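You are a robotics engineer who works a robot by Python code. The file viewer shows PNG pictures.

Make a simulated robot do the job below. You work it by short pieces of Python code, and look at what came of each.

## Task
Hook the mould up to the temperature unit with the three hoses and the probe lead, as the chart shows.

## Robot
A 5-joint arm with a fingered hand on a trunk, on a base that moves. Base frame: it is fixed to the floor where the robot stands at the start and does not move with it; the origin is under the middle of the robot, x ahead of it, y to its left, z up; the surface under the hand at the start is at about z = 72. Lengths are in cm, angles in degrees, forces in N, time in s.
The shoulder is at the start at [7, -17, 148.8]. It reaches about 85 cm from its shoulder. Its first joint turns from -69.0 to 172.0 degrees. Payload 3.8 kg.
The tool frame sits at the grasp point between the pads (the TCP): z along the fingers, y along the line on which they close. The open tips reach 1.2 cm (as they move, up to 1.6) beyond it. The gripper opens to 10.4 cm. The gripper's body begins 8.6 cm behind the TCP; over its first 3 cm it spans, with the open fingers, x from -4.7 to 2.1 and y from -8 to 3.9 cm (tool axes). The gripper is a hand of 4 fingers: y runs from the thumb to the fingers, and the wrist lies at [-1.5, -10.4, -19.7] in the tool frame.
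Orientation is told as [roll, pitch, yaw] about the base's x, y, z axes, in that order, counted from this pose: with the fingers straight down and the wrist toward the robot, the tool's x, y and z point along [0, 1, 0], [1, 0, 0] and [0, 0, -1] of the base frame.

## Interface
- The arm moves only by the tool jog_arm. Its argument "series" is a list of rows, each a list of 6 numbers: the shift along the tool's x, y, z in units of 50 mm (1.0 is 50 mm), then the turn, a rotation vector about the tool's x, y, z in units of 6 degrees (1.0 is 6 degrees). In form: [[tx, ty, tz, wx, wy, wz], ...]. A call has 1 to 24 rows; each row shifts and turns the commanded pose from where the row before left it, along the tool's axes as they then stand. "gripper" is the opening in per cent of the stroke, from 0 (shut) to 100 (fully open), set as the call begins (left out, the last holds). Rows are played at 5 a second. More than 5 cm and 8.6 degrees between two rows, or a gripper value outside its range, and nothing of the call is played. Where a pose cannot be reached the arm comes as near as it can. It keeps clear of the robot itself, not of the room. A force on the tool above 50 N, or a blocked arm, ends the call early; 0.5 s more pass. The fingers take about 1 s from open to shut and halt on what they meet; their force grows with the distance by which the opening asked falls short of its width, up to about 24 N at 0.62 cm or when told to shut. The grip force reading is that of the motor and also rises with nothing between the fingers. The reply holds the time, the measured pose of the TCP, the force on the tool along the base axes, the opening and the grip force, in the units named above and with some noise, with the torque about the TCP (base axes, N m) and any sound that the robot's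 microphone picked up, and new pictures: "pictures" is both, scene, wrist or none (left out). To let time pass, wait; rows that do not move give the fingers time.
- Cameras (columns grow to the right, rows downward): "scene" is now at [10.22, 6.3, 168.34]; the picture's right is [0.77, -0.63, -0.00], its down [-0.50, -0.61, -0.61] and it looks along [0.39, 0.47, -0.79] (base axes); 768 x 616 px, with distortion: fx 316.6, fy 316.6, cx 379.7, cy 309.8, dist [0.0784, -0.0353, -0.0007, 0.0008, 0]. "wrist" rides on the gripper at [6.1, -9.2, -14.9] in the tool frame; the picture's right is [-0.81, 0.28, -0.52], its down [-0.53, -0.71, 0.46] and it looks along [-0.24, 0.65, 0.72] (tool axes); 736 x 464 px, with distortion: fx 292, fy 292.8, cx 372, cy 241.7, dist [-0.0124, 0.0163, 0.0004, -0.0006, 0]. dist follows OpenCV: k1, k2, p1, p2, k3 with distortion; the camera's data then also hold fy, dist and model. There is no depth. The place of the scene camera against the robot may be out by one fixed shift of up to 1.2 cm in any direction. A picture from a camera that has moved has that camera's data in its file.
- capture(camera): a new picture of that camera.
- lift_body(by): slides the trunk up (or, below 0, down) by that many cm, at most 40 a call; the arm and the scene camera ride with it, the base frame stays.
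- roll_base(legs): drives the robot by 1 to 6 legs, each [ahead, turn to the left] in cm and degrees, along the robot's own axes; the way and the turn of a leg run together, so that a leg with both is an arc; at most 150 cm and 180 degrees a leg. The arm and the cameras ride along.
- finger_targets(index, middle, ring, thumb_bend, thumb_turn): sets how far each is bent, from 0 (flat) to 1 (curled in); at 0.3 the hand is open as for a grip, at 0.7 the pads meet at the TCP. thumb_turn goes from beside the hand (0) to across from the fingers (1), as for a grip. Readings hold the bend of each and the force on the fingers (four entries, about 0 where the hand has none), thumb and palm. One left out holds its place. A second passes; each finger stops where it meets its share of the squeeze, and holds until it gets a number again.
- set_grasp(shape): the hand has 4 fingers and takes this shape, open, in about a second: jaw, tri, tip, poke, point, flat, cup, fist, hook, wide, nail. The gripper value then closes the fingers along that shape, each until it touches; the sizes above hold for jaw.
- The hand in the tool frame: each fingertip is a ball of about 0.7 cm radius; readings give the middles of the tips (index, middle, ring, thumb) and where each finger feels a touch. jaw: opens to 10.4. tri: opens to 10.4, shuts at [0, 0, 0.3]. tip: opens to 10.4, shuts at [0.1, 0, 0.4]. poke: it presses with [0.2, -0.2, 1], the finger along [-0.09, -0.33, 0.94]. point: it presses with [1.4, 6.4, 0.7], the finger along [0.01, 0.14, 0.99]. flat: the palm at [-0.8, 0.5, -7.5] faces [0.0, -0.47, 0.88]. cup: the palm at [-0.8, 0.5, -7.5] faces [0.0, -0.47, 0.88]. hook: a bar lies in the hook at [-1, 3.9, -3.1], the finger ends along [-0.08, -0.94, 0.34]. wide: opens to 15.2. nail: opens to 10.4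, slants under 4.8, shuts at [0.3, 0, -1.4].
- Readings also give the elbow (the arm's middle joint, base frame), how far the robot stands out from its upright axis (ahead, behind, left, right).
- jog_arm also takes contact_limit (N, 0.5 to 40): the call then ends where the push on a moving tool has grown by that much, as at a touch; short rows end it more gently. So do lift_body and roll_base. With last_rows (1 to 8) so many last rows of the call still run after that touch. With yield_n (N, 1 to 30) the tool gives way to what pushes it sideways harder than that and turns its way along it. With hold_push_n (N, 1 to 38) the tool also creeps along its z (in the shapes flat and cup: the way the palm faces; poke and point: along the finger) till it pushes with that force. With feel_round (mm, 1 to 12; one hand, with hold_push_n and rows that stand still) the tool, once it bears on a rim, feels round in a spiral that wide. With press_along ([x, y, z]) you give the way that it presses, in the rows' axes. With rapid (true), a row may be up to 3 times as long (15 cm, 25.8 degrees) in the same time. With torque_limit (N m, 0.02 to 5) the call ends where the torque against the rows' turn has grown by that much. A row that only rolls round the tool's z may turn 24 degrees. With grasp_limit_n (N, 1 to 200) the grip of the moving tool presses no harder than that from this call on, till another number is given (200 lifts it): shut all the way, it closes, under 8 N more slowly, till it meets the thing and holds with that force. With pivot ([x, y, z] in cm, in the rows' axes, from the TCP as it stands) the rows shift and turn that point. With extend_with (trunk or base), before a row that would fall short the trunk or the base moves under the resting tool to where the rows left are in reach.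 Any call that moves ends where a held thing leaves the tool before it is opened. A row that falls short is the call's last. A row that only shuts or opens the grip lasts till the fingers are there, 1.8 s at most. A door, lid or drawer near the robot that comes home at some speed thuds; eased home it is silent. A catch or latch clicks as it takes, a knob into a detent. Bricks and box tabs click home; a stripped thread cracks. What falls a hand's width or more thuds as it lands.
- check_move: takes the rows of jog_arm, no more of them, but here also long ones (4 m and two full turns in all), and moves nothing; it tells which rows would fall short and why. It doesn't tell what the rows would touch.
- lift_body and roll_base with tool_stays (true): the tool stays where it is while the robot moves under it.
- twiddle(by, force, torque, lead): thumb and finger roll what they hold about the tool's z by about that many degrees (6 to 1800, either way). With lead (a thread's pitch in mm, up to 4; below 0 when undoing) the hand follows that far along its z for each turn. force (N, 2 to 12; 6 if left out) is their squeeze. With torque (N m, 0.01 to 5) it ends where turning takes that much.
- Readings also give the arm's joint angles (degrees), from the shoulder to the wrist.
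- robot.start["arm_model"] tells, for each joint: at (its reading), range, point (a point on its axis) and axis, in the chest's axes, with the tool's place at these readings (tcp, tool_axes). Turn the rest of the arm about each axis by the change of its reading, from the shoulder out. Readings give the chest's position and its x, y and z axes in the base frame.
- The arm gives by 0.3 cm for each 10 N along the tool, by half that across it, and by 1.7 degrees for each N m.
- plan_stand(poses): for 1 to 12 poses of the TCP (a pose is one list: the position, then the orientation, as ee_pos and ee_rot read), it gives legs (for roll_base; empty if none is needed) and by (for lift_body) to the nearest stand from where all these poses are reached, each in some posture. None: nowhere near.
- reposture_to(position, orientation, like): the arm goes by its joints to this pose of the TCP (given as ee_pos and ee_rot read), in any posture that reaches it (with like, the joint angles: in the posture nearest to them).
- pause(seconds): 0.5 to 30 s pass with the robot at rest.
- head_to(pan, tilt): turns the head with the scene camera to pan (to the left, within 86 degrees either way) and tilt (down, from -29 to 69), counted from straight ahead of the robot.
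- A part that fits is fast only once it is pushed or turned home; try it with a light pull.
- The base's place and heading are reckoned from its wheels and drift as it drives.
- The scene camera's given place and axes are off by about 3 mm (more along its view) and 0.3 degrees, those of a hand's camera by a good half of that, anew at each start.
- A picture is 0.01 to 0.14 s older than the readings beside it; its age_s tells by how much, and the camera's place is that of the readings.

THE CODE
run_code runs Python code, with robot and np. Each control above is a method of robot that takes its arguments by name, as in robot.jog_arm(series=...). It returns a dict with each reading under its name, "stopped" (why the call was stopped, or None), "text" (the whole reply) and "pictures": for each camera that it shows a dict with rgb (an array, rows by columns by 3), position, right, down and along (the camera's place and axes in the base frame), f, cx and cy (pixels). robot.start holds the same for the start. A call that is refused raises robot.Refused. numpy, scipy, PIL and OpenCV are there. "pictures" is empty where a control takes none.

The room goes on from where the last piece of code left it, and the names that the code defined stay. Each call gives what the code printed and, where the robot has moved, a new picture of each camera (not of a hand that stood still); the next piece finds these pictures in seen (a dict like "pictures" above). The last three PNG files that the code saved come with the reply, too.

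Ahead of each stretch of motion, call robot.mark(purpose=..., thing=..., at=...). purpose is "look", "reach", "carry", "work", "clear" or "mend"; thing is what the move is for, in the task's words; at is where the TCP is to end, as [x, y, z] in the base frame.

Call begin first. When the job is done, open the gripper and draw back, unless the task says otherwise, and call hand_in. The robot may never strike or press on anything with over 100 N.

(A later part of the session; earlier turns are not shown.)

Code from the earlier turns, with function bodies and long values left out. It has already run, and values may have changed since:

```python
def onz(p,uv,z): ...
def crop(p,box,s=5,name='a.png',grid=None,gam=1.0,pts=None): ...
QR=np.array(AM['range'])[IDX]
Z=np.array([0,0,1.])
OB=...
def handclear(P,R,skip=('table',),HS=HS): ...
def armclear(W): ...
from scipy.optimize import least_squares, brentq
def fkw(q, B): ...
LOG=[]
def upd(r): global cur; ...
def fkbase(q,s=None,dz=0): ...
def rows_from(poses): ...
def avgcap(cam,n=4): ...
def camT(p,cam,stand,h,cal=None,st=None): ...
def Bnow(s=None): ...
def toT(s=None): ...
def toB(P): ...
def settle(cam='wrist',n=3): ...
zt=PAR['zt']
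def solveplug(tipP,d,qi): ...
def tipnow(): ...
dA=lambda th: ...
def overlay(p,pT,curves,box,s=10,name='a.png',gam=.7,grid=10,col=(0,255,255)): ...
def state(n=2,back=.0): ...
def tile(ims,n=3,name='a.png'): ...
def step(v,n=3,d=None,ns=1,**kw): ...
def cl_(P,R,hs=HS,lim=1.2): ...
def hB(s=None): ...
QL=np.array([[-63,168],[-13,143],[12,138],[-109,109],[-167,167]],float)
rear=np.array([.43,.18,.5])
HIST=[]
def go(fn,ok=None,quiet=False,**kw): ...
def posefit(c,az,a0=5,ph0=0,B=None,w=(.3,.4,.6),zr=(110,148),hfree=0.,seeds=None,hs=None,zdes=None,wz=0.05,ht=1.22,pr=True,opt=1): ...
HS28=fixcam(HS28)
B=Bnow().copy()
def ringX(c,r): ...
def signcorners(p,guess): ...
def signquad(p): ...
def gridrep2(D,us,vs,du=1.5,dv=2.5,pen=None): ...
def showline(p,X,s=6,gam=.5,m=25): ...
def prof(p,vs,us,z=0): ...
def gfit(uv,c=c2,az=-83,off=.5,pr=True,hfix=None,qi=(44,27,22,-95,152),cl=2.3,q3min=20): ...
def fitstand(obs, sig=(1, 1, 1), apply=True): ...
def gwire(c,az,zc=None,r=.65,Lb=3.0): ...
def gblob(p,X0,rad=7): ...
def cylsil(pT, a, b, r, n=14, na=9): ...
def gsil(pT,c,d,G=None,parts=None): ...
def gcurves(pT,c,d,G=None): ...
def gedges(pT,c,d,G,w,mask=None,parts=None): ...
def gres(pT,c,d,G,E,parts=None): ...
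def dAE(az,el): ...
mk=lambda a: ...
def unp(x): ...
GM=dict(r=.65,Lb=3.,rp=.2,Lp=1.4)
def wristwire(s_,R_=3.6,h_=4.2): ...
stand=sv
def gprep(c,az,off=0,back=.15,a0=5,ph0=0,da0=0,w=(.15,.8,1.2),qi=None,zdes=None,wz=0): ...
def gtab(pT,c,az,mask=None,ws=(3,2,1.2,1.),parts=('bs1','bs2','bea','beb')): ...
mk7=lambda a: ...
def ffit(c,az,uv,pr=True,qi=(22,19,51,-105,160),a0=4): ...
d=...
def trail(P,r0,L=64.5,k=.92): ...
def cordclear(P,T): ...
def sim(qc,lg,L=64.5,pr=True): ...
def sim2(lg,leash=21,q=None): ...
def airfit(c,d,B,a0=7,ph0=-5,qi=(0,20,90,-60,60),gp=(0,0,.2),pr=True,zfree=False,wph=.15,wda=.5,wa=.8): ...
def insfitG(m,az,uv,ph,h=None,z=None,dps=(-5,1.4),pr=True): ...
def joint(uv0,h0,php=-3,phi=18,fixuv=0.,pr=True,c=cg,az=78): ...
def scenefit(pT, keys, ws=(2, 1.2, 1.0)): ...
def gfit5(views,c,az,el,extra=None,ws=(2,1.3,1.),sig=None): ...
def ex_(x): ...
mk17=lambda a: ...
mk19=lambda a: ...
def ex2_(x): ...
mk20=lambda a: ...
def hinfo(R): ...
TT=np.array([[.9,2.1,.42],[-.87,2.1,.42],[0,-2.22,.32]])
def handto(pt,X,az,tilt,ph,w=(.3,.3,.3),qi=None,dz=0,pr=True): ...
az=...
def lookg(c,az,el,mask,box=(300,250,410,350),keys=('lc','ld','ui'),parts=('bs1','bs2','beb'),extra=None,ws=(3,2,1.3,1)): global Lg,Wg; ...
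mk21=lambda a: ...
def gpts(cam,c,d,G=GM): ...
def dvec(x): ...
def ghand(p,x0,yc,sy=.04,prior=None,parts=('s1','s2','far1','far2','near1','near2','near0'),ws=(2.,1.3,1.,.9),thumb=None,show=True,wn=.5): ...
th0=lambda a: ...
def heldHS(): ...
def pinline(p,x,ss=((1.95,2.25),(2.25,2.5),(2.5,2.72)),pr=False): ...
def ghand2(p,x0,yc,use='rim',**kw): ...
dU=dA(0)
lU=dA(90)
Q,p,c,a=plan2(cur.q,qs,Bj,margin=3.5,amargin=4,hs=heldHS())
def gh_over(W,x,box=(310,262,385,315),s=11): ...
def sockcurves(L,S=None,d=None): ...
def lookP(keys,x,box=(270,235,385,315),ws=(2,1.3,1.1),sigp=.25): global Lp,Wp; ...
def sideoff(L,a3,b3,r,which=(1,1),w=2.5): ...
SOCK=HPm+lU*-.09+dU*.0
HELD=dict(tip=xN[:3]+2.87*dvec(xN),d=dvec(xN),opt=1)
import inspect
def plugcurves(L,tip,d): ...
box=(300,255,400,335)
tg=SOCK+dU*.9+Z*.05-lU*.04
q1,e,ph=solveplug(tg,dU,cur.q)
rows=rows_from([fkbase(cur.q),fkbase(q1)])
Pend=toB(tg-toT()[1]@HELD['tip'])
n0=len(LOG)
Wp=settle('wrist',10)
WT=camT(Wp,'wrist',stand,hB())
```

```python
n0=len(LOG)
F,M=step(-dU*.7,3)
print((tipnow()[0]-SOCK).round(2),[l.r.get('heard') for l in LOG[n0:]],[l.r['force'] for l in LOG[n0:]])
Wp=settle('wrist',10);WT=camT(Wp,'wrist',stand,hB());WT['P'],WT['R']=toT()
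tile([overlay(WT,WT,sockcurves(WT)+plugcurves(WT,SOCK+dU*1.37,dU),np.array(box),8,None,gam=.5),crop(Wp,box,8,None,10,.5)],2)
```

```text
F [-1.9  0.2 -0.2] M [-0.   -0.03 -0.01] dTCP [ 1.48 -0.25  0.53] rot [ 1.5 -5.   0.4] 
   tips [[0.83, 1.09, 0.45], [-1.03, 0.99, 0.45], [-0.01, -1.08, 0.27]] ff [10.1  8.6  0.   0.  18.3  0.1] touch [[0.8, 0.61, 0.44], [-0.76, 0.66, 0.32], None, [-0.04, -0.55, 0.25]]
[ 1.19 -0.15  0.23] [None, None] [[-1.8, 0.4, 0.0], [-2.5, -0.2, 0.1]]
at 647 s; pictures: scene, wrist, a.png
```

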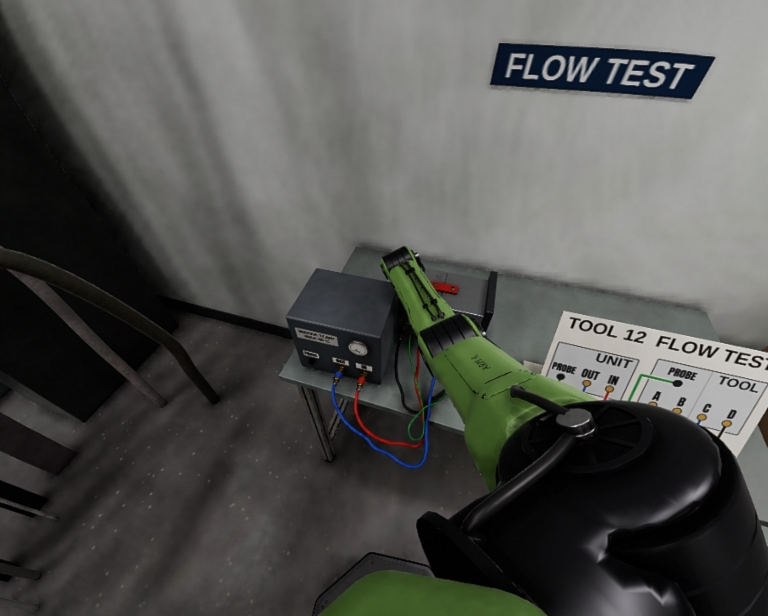

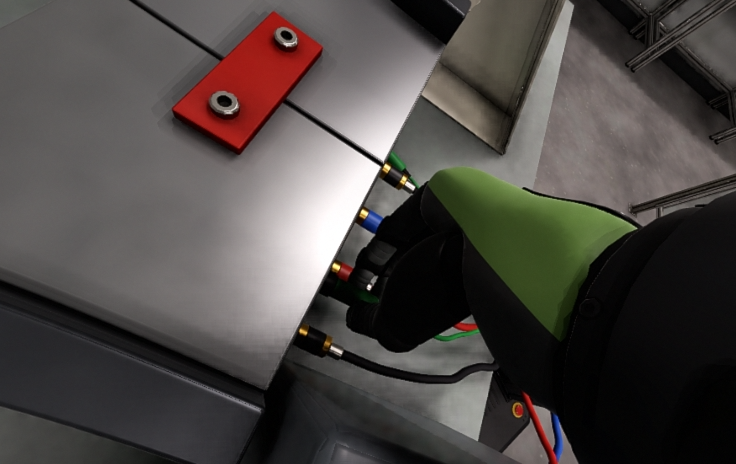

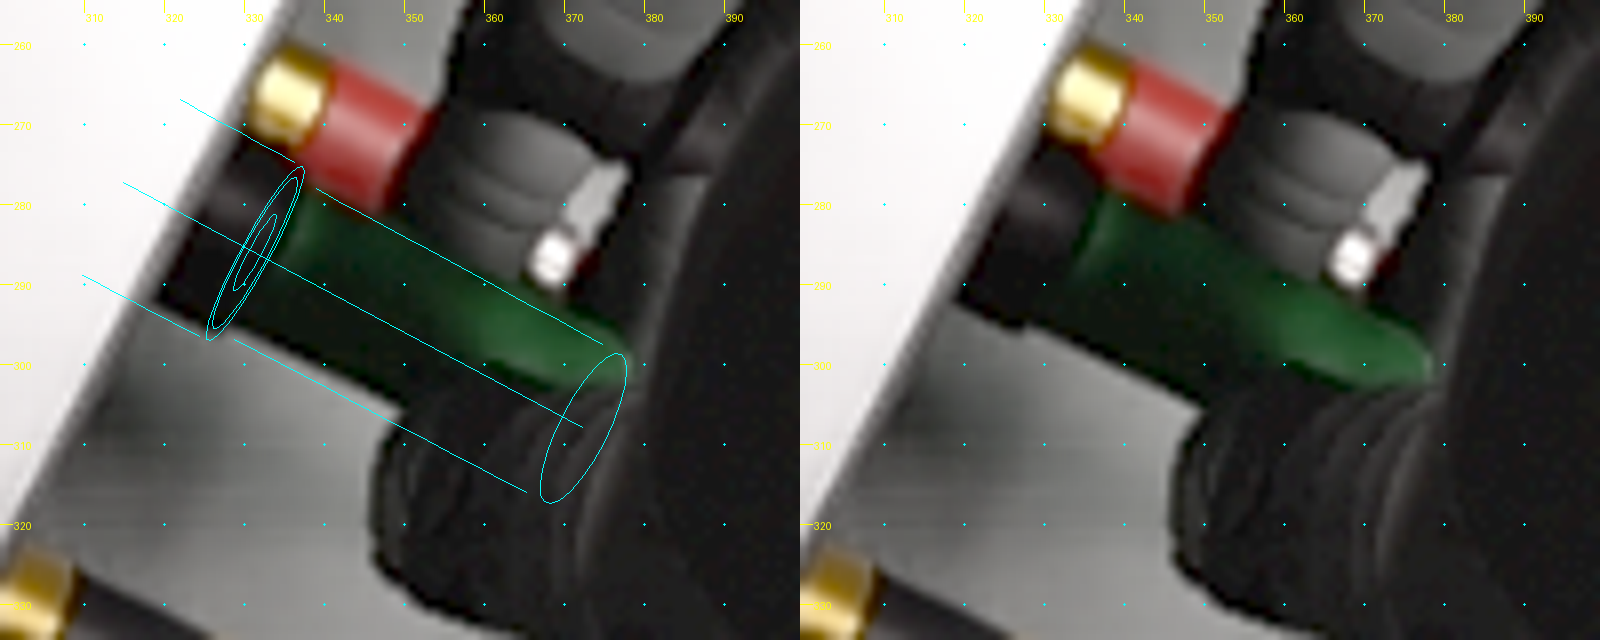

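```python
n0=len(LOG)
F,M=step(-dU*.32,2)
print((tipnow()[0]-SOCK).round(2),[l.r.get('heard') for l in LOG[n0:]],[l.r['force'] for l in LOG[n0:]])
Wp=settle('wrist',10);WT=camT(Wp,'wrist',stand,hB());WT['P'],WT['R']=toT()
tile([overlay(WT,WT,sockcurves(WT)+plugcurves(WT,SOCK+dU*1.37,dU),np.array(box),8,None,gam=.5),crop(Wp,box,8,None,10,.5)],2)
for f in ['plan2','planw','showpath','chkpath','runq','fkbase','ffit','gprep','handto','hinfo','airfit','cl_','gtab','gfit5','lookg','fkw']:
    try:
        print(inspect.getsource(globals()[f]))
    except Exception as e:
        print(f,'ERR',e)
```

```text
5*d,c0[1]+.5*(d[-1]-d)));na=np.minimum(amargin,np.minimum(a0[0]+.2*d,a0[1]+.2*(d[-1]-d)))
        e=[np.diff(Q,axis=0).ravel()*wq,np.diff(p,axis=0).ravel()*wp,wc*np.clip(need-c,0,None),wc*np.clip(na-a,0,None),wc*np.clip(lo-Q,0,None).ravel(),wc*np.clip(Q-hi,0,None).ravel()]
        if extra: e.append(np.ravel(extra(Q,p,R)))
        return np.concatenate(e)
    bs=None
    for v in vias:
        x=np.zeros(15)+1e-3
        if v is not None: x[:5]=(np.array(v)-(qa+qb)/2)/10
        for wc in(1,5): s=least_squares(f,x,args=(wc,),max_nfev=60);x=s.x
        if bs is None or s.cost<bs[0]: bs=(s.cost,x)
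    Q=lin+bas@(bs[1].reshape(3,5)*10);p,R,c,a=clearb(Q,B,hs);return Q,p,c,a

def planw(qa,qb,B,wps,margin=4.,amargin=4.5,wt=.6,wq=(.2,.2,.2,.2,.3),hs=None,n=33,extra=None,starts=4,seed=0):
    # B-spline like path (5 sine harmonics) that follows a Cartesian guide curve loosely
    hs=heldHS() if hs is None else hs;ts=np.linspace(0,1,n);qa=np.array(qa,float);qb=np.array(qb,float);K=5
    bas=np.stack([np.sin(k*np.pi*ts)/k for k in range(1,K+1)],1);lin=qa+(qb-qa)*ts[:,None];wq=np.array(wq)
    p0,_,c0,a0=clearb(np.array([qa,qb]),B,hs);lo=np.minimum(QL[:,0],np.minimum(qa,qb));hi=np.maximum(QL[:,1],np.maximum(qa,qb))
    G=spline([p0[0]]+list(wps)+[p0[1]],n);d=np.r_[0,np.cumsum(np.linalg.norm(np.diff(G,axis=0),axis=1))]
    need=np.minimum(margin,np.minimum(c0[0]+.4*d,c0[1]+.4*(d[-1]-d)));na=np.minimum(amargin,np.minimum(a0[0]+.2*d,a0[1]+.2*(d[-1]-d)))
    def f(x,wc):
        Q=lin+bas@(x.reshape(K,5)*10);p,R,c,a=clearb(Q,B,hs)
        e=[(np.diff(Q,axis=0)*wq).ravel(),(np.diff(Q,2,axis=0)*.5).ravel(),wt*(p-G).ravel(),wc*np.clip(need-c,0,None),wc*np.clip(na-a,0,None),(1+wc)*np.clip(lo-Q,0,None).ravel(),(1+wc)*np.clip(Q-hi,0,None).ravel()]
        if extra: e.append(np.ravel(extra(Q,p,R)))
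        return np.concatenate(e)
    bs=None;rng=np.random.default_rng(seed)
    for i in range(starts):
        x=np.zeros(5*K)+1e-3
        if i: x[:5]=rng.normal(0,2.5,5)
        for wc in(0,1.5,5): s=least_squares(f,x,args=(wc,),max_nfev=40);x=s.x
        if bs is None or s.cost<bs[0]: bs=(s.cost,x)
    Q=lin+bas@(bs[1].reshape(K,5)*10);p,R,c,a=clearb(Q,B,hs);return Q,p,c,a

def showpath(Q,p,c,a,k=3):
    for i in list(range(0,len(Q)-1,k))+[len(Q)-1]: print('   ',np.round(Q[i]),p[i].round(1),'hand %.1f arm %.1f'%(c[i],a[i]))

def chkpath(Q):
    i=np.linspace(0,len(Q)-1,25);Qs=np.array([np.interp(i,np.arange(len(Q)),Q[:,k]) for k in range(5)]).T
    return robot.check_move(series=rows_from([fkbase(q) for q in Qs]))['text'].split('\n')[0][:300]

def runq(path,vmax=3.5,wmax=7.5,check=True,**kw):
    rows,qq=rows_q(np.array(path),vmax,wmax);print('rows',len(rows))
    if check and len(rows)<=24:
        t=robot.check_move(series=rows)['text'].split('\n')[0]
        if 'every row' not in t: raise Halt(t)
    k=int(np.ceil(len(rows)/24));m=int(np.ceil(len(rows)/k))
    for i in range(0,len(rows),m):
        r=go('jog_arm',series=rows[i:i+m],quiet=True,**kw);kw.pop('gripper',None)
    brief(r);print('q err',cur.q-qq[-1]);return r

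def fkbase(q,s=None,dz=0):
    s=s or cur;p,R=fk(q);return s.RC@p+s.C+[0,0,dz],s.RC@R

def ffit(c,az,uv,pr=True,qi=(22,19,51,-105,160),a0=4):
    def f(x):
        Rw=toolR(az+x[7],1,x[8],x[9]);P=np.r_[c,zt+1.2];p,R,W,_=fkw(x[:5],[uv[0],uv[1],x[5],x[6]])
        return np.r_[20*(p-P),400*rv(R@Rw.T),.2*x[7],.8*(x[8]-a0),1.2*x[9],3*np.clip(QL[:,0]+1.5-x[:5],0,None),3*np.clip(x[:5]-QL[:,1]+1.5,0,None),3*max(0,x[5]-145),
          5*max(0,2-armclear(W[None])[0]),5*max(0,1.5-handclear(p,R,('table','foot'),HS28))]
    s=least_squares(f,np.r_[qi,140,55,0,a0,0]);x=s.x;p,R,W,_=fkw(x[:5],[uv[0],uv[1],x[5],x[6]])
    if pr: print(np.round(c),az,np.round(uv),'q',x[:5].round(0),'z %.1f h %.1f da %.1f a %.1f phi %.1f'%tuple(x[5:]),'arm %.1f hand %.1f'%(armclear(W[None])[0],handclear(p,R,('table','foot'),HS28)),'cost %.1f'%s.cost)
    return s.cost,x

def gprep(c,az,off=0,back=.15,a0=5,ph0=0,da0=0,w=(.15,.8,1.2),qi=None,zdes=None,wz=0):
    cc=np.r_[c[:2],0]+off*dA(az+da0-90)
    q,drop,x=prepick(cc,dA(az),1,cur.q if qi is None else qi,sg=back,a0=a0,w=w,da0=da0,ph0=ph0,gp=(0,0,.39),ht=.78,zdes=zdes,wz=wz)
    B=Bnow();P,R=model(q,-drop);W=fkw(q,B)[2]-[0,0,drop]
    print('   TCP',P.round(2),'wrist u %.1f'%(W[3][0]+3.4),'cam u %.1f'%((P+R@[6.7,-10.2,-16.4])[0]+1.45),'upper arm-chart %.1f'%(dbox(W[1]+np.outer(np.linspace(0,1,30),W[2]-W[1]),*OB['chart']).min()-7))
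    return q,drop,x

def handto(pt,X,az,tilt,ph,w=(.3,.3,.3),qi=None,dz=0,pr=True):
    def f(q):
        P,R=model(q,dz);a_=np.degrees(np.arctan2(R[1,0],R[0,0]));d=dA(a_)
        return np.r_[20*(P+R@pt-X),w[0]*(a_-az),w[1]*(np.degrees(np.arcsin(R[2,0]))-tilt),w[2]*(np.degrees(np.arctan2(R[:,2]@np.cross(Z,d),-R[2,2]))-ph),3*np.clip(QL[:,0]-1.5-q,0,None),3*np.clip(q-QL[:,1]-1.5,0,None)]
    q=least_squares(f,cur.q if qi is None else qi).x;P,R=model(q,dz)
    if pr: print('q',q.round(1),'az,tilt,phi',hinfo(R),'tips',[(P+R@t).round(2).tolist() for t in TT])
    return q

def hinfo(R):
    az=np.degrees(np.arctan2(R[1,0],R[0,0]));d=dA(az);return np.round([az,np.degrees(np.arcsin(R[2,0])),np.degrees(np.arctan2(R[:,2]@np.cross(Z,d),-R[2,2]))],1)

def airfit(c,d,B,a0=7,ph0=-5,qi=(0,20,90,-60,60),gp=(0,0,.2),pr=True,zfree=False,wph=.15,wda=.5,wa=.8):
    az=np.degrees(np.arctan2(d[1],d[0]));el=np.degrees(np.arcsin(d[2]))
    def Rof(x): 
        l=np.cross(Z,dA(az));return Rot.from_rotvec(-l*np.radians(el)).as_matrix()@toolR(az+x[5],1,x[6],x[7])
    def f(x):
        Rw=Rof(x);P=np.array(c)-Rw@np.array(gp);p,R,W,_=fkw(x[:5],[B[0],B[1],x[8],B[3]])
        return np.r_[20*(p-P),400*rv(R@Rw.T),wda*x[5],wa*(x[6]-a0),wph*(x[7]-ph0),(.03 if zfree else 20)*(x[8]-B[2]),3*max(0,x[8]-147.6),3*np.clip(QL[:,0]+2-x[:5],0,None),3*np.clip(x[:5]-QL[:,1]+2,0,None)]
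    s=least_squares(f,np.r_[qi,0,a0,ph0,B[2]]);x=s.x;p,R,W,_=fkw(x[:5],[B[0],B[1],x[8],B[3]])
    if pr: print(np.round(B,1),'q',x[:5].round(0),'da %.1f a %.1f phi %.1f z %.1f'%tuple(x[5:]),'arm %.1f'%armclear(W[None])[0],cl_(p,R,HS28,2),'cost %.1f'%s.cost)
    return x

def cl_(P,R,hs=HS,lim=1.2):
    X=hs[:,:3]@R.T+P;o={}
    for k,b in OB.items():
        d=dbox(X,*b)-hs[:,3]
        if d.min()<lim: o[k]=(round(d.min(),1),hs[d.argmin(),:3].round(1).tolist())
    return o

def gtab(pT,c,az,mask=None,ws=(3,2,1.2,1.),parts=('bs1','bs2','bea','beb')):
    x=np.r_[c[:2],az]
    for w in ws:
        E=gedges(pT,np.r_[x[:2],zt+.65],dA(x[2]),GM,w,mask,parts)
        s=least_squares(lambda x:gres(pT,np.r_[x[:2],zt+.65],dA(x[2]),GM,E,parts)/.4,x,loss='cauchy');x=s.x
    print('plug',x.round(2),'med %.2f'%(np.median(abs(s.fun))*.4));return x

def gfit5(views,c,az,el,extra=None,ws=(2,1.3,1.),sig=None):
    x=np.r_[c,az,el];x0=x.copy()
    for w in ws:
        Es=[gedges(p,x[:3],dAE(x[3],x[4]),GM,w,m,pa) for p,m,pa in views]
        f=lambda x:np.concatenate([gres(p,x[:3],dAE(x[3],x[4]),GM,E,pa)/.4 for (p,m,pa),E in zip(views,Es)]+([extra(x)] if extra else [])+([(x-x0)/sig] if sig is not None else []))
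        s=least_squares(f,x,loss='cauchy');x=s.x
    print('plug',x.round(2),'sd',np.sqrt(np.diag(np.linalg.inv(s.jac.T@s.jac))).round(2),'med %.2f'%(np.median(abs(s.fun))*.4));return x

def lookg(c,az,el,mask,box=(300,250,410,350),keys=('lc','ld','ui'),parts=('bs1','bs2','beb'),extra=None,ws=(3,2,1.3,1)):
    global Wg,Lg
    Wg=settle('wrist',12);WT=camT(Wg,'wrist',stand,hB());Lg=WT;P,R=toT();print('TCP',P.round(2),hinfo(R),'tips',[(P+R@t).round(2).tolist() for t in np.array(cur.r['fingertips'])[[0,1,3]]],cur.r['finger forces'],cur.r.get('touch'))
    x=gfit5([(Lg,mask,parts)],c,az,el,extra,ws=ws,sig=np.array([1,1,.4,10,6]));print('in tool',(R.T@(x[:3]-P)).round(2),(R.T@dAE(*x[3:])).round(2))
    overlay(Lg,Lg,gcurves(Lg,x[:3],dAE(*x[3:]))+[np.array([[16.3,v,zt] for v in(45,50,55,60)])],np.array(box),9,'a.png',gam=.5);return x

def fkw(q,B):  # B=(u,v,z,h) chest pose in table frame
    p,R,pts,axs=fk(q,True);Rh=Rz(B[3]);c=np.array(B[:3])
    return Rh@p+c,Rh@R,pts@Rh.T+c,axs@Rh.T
at 648 s; pictures: scene, wrist, a.png
```

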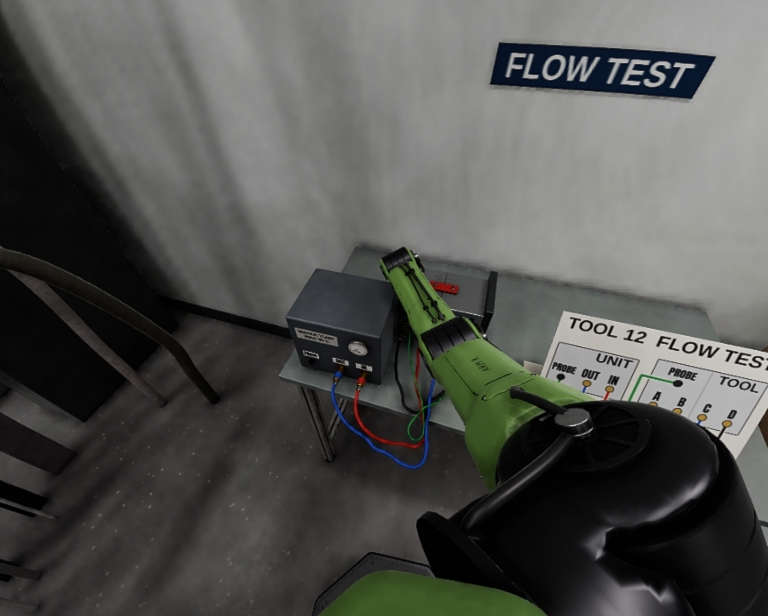

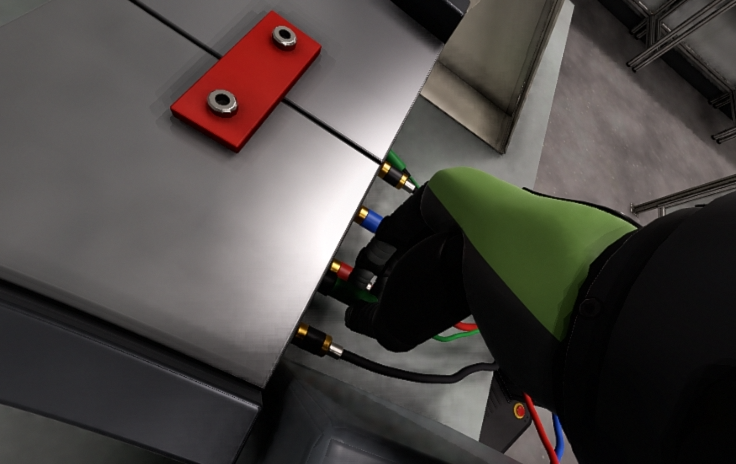

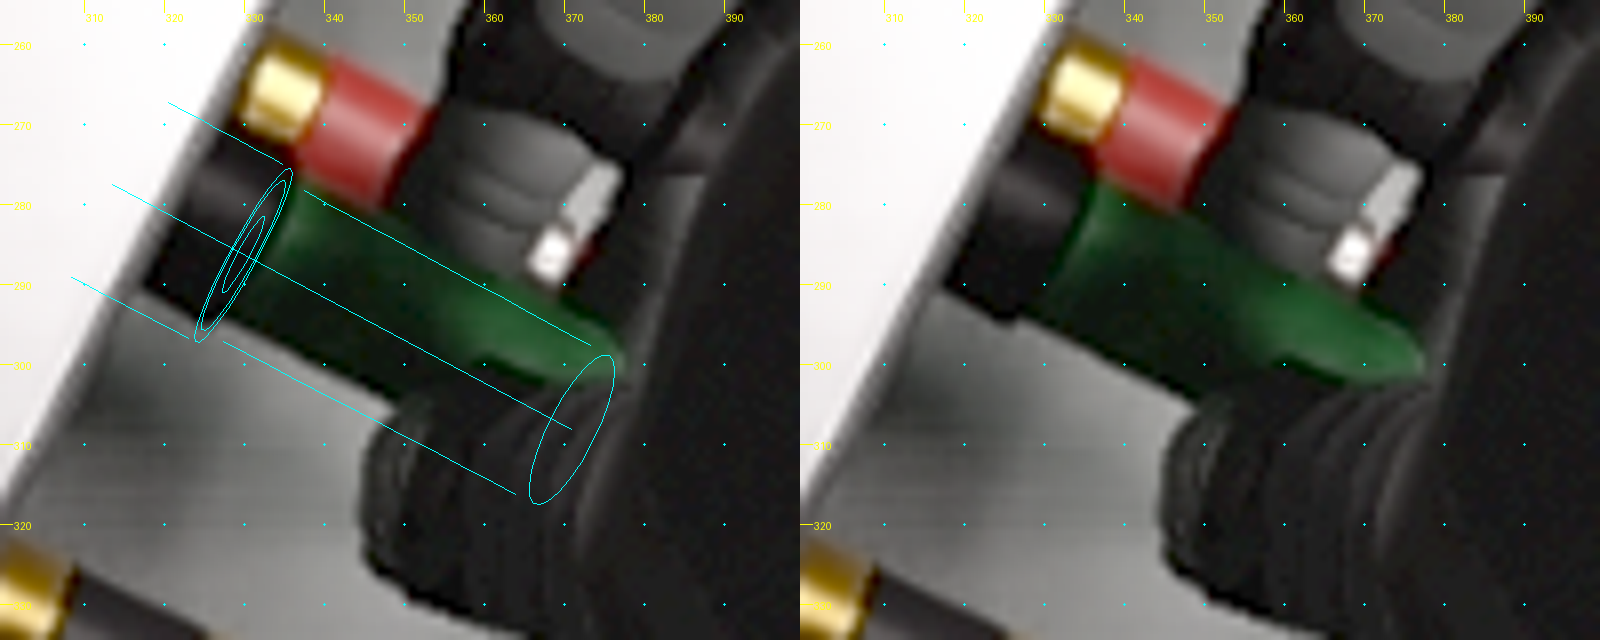

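```python
h=HIST[-1];print(h[0].round(1),h[1].round(2),[l.r.get('heard') for l in LOG[n0:]])
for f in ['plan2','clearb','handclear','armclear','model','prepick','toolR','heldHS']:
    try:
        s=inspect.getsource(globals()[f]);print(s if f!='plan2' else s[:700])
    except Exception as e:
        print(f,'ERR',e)
for k,b in OB.items(): print(k,[np.round(x,1).tolist() for x in b])
print(QL,QR)
Wp=settle('wrist',24);WT=camT(Wp,'wrist',stand,hB())
overlay(WT,WT,gcurves(WT,np.array([39,33.3,zt+.65]),dA(-10)),np.array((365,130,445,210)),10,'a.png',gam=.6)
```

```text
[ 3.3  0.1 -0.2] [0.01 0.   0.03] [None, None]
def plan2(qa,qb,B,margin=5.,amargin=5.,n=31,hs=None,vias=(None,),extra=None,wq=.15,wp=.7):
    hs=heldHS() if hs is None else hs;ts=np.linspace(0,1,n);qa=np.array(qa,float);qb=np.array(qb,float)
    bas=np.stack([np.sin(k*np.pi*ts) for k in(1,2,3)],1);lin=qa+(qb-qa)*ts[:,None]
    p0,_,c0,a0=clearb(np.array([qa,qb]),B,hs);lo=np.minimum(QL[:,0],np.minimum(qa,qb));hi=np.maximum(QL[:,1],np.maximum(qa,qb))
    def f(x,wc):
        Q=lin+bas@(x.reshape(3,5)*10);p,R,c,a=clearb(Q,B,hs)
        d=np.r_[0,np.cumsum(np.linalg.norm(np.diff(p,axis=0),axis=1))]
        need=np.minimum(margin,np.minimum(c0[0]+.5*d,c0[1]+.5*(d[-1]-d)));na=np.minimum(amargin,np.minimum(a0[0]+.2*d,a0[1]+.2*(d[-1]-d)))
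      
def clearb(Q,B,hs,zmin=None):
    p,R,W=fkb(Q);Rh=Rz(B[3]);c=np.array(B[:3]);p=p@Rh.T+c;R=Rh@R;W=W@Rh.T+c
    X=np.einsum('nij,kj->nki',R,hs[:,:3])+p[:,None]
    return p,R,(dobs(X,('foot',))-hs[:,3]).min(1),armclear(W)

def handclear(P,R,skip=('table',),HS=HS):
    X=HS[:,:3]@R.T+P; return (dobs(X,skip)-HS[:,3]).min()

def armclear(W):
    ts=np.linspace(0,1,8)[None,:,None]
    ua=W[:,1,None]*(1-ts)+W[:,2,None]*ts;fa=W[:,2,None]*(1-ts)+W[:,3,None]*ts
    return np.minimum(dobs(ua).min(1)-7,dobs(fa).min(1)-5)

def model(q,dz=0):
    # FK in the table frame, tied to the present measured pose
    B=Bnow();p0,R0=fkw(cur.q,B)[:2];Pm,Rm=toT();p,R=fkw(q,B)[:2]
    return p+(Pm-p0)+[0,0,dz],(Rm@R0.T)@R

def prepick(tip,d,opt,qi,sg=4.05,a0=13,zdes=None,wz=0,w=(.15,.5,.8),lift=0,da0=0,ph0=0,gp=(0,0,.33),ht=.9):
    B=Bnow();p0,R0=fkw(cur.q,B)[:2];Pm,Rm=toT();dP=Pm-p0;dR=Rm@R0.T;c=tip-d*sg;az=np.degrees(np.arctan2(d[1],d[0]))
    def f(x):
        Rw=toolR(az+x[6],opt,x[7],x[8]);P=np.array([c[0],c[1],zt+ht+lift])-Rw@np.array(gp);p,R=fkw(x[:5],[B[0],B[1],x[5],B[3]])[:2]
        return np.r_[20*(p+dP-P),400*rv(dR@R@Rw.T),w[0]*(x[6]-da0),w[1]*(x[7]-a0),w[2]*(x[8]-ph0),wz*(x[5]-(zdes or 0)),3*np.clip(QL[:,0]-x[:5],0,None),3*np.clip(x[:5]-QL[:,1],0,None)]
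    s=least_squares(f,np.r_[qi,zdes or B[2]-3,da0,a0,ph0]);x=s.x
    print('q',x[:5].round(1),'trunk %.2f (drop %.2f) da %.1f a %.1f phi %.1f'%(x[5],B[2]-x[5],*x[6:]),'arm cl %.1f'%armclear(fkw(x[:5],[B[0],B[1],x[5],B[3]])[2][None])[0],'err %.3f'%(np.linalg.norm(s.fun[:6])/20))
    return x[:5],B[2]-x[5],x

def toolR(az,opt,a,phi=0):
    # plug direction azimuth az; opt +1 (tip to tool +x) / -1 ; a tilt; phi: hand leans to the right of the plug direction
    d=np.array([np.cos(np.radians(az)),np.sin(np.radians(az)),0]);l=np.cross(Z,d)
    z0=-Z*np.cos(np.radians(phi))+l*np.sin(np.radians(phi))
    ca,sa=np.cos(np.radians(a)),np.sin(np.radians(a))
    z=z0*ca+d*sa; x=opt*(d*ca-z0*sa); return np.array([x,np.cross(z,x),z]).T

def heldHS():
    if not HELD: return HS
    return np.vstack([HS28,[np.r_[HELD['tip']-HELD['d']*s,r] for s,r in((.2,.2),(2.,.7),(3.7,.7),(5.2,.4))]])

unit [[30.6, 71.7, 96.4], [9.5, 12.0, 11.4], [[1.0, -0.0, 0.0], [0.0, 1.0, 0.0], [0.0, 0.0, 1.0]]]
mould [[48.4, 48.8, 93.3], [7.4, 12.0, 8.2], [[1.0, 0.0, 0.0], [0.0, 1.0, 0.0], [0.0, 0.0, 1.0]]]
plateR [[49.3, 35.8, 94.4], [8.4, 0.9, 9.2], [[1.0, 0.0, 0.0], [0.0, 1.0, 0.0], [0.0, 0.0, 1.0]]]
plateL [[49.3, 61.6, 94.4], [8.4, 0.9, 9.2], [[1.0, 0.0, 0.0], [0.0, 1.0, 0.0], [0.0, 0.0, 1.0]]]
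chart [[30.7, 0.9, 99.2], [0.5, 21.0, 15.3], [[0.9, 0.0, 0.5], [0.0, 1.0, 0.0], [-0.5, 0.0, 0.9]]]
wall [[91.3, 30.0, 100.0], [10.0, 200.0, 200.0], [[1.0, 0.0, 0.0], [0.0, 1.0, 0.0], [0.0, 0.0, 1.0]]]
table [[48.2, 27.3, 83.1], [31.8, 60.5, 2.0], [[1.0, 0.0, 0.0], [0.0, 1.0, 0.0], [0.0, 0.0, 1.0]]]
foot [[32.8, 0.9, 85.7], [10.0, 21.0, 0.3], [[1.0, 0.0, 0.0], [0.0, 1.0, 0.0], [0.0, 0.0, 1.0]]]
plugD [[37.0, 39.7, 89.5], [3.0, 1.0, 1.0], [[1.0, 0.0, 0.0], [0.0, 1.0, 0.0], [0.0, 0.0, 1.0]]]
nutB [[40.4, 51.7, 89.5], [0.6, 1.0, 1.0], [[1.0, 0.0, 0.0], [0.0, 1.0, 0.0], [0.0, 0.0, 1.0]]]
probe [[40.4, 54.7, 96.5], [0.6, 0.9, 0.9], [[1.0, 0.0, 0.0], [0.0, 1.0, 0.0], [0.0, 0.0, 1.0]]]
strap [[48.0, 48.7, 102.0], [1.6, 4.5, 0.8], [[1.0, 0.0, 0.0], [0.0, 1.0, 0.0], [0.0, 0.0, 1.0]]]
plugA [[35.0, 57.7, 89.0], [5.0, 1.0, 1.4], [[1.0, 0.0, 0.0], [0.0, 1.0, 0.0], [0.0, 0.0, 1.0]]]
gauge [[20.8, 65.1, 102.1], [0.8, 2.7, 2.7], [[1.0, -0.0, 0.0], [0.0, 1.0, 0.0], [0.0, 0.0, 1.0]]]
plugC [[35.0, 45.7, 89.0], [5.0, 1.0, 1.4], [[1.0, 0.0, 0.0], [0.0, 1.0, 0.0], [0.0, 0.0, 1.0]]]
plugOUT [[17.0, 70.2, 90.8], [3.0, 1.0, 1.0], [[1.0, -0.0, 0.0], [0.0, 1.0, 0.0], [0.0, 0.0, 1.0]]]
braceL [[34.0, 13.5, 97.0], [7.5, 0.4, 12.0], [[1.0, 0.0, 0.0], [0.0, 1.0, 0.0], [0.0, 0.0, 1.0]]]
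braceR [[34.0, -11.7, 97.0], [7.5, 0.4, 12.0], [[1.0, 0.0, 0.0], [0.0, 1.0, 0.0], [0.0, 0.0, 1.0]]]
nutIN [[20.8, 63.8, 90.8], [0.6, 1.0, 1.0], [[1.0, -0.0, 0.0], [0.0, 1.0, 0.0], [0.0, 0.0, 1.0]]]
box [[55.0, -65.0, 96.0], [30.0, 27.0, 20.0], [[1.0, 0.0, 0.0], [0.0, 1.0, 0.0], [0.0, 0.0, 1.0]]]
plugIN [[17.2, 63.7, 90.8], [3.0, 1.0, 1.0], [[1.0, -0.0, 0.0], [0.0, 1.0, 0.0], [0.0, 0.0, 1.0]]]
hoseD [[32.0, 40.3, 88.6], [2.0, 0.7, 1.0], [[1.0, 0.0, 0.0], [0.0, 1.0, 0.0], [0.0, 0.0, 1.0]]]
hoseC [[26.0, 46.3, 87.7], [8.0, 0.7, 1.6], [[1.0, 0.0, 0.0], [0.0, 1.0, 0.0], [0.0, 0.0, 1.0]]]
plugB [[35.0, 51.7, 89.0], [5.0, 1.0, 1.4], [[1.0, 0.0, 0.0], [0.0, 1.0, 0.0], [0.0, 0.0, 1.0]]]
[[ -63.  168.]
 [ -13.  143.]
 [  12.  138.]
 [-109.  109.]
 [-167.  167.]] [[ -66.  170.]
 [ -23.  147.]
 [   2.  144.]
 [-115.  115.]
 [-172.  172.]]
at 648 s; pictures: a.png
```

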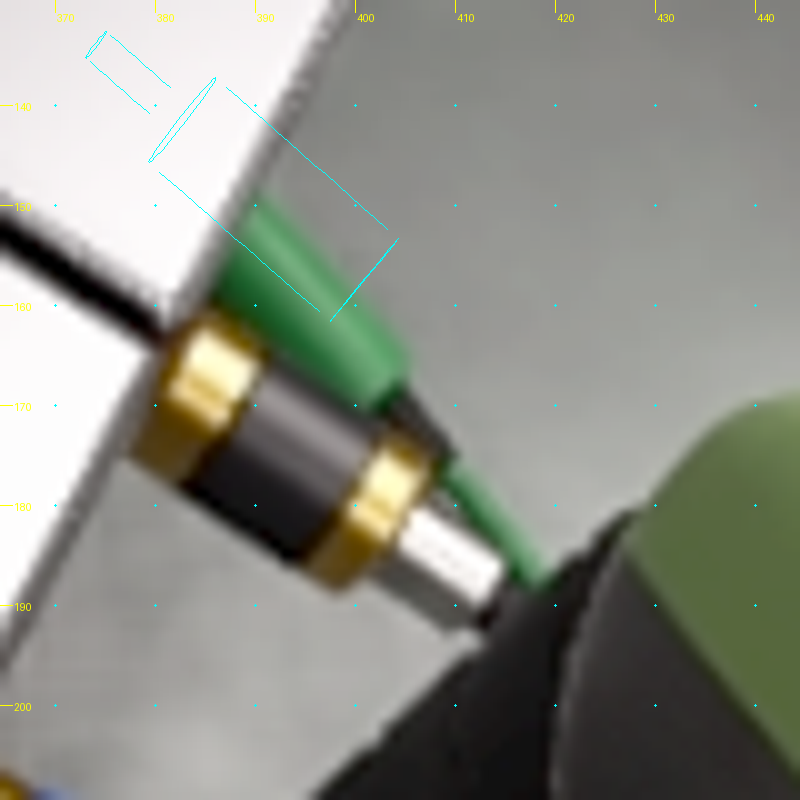

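```python
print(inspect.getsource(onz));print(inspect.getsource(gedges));print(GM)
a=onz(WT,[(403.5,167.5),(387.5,153.5),(409.5,175),(418,187)],zt+.65);print(a)
rear=a[0];d=a[1]-a[0];d/=np.linalg.norm(d);az=np.degrees(np.arctan2(d[1],d[0]));c=rear+1.5*d;print(c,az)
overlay(WT,WT,gcurves(WT,c,d),np.array((365,130,445,210)),10,'a.png',gam=.6)
```

```text
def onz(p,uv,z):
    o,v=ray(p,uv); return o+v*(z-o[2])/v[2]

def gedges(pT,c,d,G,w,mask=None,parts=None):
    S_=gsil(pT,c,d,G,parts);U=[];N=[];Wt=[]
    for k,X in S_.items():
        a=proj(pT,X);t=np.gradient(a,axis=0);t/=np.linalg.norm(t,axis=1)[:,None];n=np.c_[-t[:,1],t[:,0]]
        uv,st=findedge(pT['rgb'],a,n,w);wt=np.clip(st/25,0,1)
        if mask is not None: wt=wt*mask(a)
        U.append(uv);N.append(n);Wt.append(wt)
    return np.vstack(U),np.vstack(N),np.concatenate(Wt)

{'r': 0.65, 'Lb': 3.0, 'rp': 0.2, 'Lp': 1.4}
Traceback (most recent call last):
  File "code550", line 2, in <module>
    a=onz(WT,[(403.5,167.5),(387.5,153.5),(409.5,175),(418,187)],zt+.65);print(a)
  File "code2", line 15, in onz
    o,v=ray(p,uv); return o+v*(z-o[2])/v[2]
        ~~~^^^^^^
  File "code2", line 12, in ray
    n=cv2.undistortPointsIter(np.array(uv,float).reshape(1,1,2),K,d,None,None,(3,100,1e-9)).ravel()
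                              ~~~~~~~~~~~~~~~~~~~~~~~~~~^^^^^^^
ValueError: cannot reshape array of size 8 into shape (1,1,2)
at 648 s; pictures: none, as the robot has not moved
```

```python
a=np.array([onz(WT,x,zt+.65) for x in [(403.5,167.5),(388,153.5),(409.5,175),(418,187)]]);print(a)
rear=a[0];d=a[1]-a[0];d/=np.linalg.norm(d);az=np.degrees(np.arctan2(d[1],d[0]));c=rear+1.5*d;print(c,az)
overlay(WT,WT,gcurves(WT,c,d),np.array((365,130,445,210)),10,'a.png',gam=.6)
S0=avgcap('scene',12);ST=camT(S0,'scene',stand,hB())
crop(S0,(330,290,530,480),5,'b.png',20,.7)
crop(Wp,(400,270,620,464),5,'c.png',20,.7)
```

```text
[[36.672 34.66  85.761]
 [39.202 34.16  85.761]
 [35.571 35.129 85.761]
 [33.938 35.972 85.761]]
[38.144 34.369 85.761] -11.166044413882078
at 648 s; pictures: a.png, b.png, c.png
```

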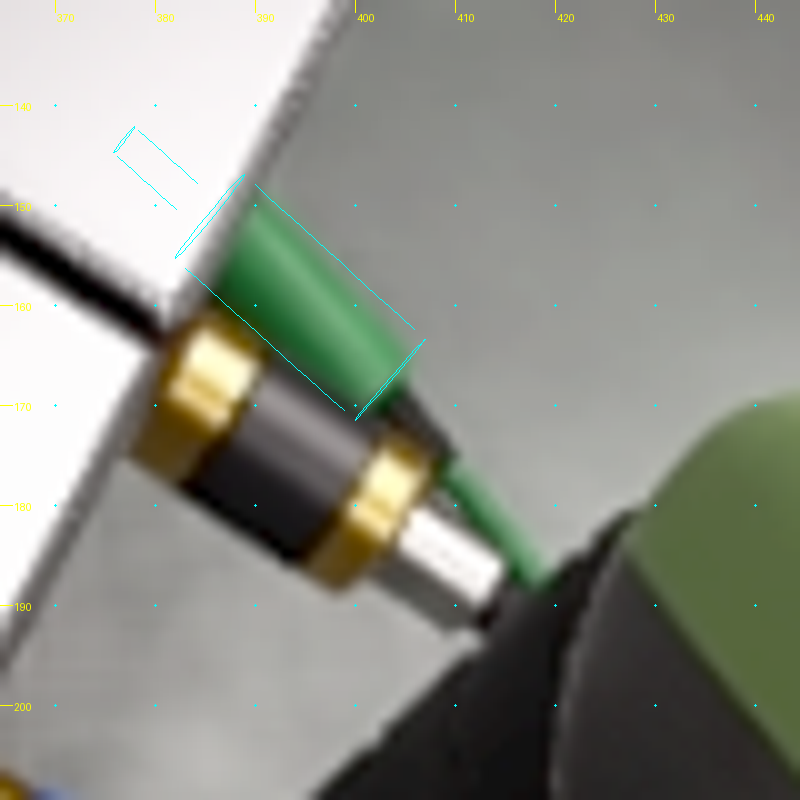

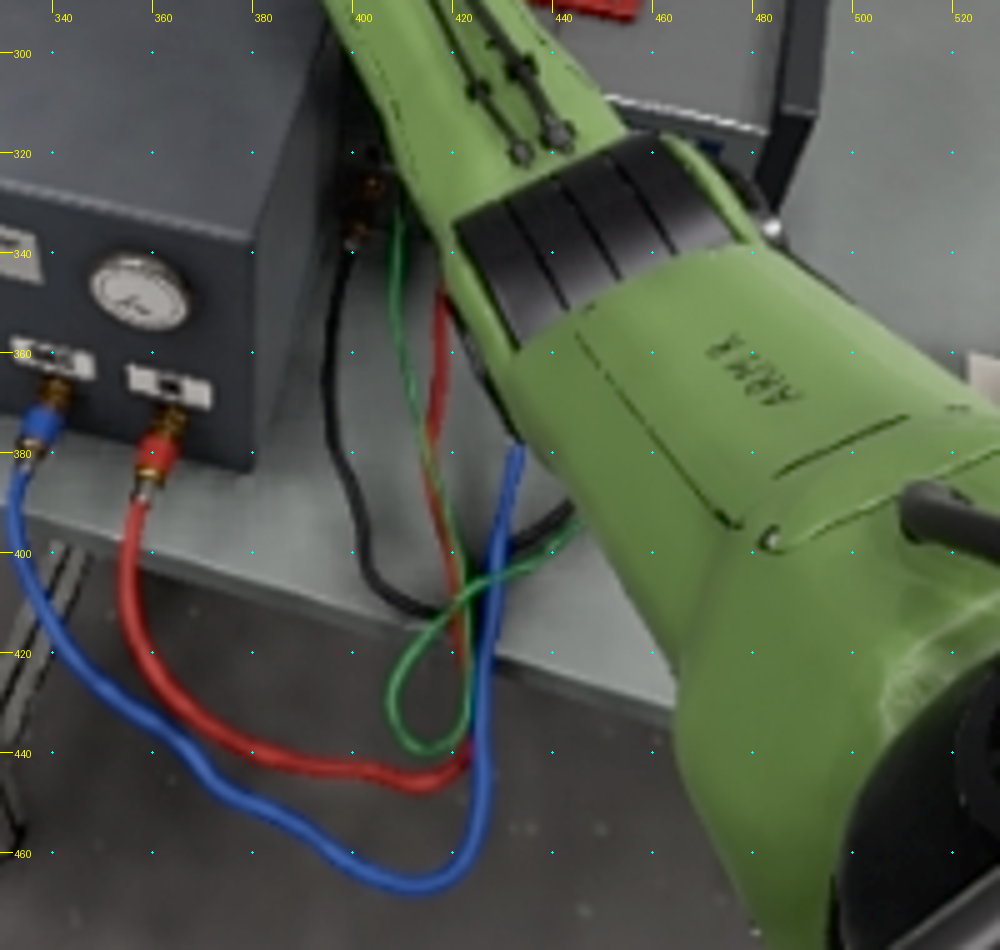

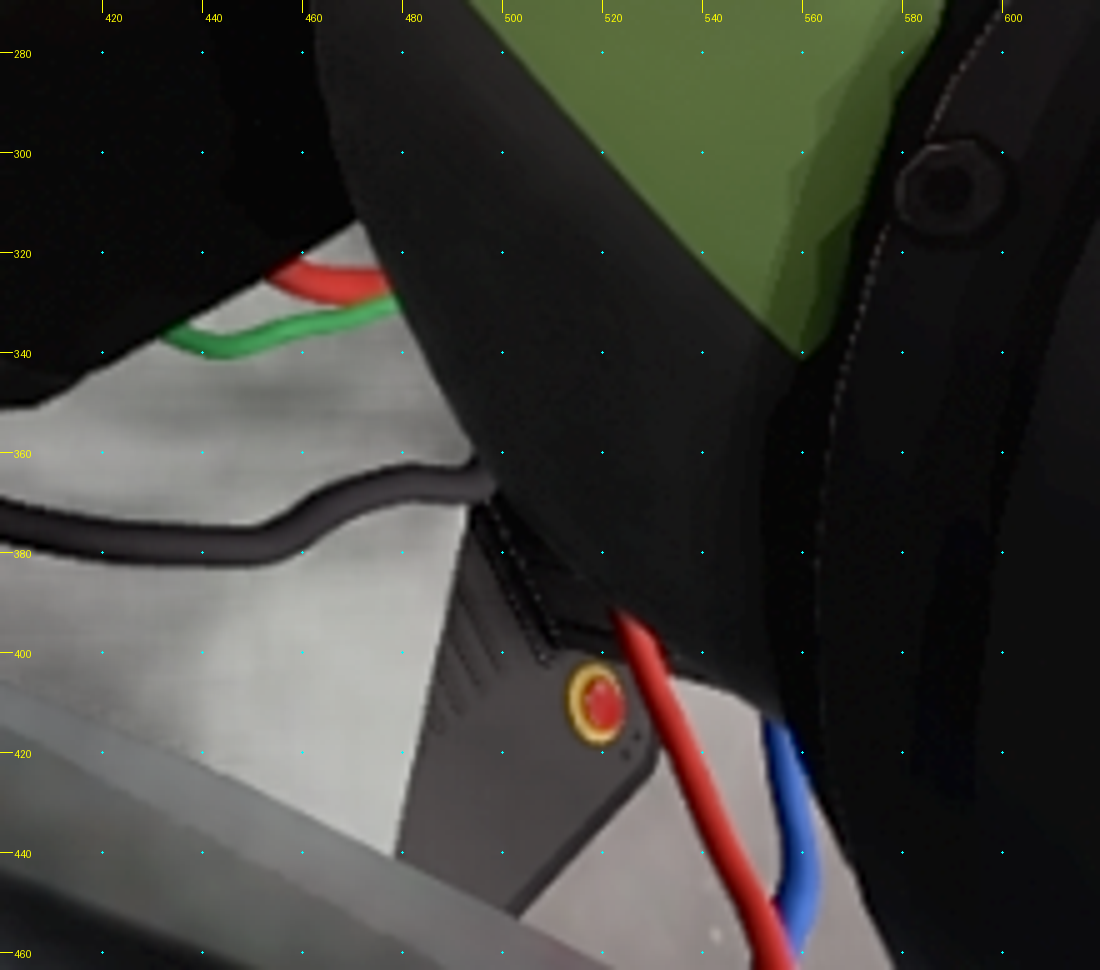

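```python
x=gtab(WT,c,-20,mask=lambda a:((a[:,0]>390)&((a[:,1]-150)<(a[:,0]-383)*1.0)|((a[:,0]>399)&(a[:,1]<171))).astype(float),parts=('bs1','bs2','bea'))
overlay(WT,WT,gcurves(WT,np.r_[x[:2],zt+.65],dA(x[2])),np.array((365,130,445,210)),10,'a.png',gam=.6)
G1=x.copy()
print(HS28.round(1).tolist());print(TT)
B=Bnow();print(B)
def posefit(X,pt,az,a,ph,z=None,w=(.3,.3,.3),marg=1.2,qi=(15,30,51,-92,129),pr=True,B=None):
    B=Bnow() if B is None else B
    def f(x):
        p,R,W,_=fkw(x[:5],[B[0],B[1],x[5],B[3]]);a_=np.degrees(np.arctan2(R[1,0],R[0,0]));d=dA(a_)
        return np.r_[20*(p+R@pt-X),w[0]*(a_-az),w[1]*(np.degrees(np.arcsin(R[2,0]))-a),w[2]*(np.degrees(np.arctan2(R[:,2]@np.cross(Z,d),-R[2,2]))-ph),3*np.clip(QL[:,0]-x[:5],0,None),3*np.clip(x[:5]-QL[:,1],0,None),
            (20*(x[5]-z) if z else 5*max(0,x[5]-147.6)),8*max(0,marg-handclear(p,R,('table','foot'),HS28)),5*max(0,2-armclear(W[None])[0])]
    s=least_squares(f,np.r_[qi,z or 145]);x=s.x;p,R,W,_=fkw(x[:5],[B[0],B[1],x[5],B[3]])
    if pr: print(np.round(X,1),az,'q',x[:5].round(0),'z %.1f'%x[5],hinfo(R),'arm %.1f'%armclear(W[None])[0],{k:v for k,v in cl_(p,R,HS28,2).items() if k not in('table',)},'cost %.1f'%s.cost)
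    return x
pt=np.array([0,0,.37])
for s in (0,.7,1.4):
    X=np.r_[G1[:2],zt+1.1]-s*dA(G1[2]);posefit(X,pt,G1[2],0,0,w=(.2,.3,.3))
for u,v in[(35,33),(33,33),(33,31),(31,33),(31,31),(29,33),(29,31),(27,33),(35,30),(35,28)]:
    for az in(-20,-5):posefit(np.array([u,v,zt+.75]),pt,az,1,0,w=(.3,.8,1.))
```

```text
plug [ 38.16  34.52 -17.34] med 0.01
[[0.9, 2.2, 0.4, 0.7], [0.9, 2.6, -0.2, 0.7], [1.0, 3.0, -0.8, 0.8], [1.0, 3.4, -1.4, 0.8], [1.0, 3.5, -2.3, 0.8], [1.1, 3.7, -3.1, 0.9], [1.1, 3.8, -4.0, 0.9], [1.1, 3.3, -5.3, 1.0], [1.1, 2.9, -6.7, 1.0], [1.1, 2.6, -8.0, 1.1], [-0.9, 2.2, 0.4, 0.7], [-0.9, 2.6, -0.2, 0.7], [-0.9, 3.0, -0.8, 0.8], [-0.9, 3.4, -1.4, 0.8], [-0.9, 3.5, -2.3, 0.8], [-0.9, 3.7, -3.1, 0.9], [-0.9, 3.8, -4.0, 0.9], [-0.9, 3.3, -5.3, 1.0], [-0.9, 2.9, -6.7, 1.0], [-0.9, 2.6, -8.0, 1.1], [-2.5, -0.8, -5.1, 0.7], [-2.5, -0.6, -4.5, 0.7], [-2.6, -0.4, -3.8, 0.8], [-2.6, -0.2, -3.2, 0.8], [-2.6, 0.5, -3.4, 0.8], [-2.7, 1.3, -3.6, 0.9], [-2.7, 2.0, -3.8, 0.9], [-2.8, 2.2, -5.2, 1.0], [-2.8, 2.4, -6.6, 1.0], [-2.9, 2.6, -8.0, 1.1], [0.0, -2.2, 0.3, 0.8], [0.0, -2.6, -0.4, 0.8], [0.0, -3.0, -1.1, 0.8], [0.0, -3.4, -1.8, 0.9], [0.0, -3.8, -2.7, 1.0], [0.0, -4.1, -3.9, 1.0], [0.0, -4.4, -5.0, 1.1], [0.0, -4.1, -6.5, 1.3], [0.0, -4.1, -8.0, 1.6], [0.0, -4.0, -9.5, 1.8], [0.4, 0.8, -9.0, 1.9], [0.3, -1.1, -10.5, 2.0], [0.3, -3.1, -12.0, 2.1], [0.2, -5.0, -13.5, 2.2], [-3.0, 0.8, -9.0, 1.7], [-2.9, -1.1, -10.5, 1.9], [-2.9, -3.1, -12.0, 2.0], [-2.8, -5.0, -13.5, 2.2], [-1.5, -7.2, -15.3, 4.0], [-1.5, -8.8, -17.5, 4.2], [-1.5, -10.4, -19.7, 4.5], [6.2, -9.4, -15.4, 1.1], [6.7, -10.2, -16.4, 1.4]]
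[[ 0.9   2.1   0.42]
 [-0.87  2.1   0.42]
 [ 0.   -2.22  0.32]]
Traceback (most recent call last):
  File "code552", line 5, in <module>
    B=Bnow();print(B)
  File "code25", line 4, in Bnow
    s=s or cur;R,t=stand_T(stand);c=R@s.C+t;M=R@s.RC;return np.r_[c,np.degrees(np.arctan2(M[1,0],M[0,0]))]
                   ~~~~~~~^^^^^^^
  File "code22", line 16, in stand_T
    d=(ST if st is None else st)[k];c=np.r_[STANDS[k]['c'],0];R=RTB.T@Rz(d[2]);return R,tb(c)+np.r_[d[:2],0]-R@c   # X_table=R X_base+t
      ~~~~~~~~~~~~~~~~~~~~~~~~~~^^^
KeyError: 29
at 648 s; pictures: a.png
```

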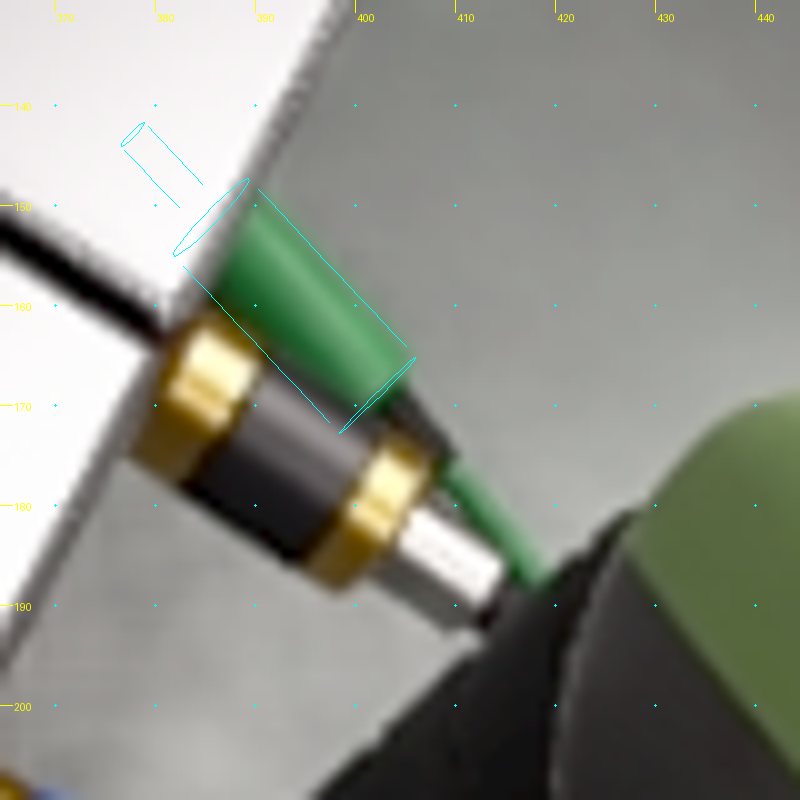

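```python
SCT=ST
def ff(d):
    q=camT(S0,'scene',29,hB(),st={29:d});return np.r_[q['position']-SCT['position'],100*(q['right']-SCT['right'])]
s=least_squares(ff,np.zeros(3));print(s.x,abs(s.fun).max())
ST={29:s.x.copy()}
print(Bnow(),toT()[0])
```

```text
[-1.813 -0.085  3.471] 5.002220859751105e-12
[-31.344  40.295 145.71   52.197] [37.582 54.47  96.988]
at 648 s; pictures: none, as the robot has not moved
```

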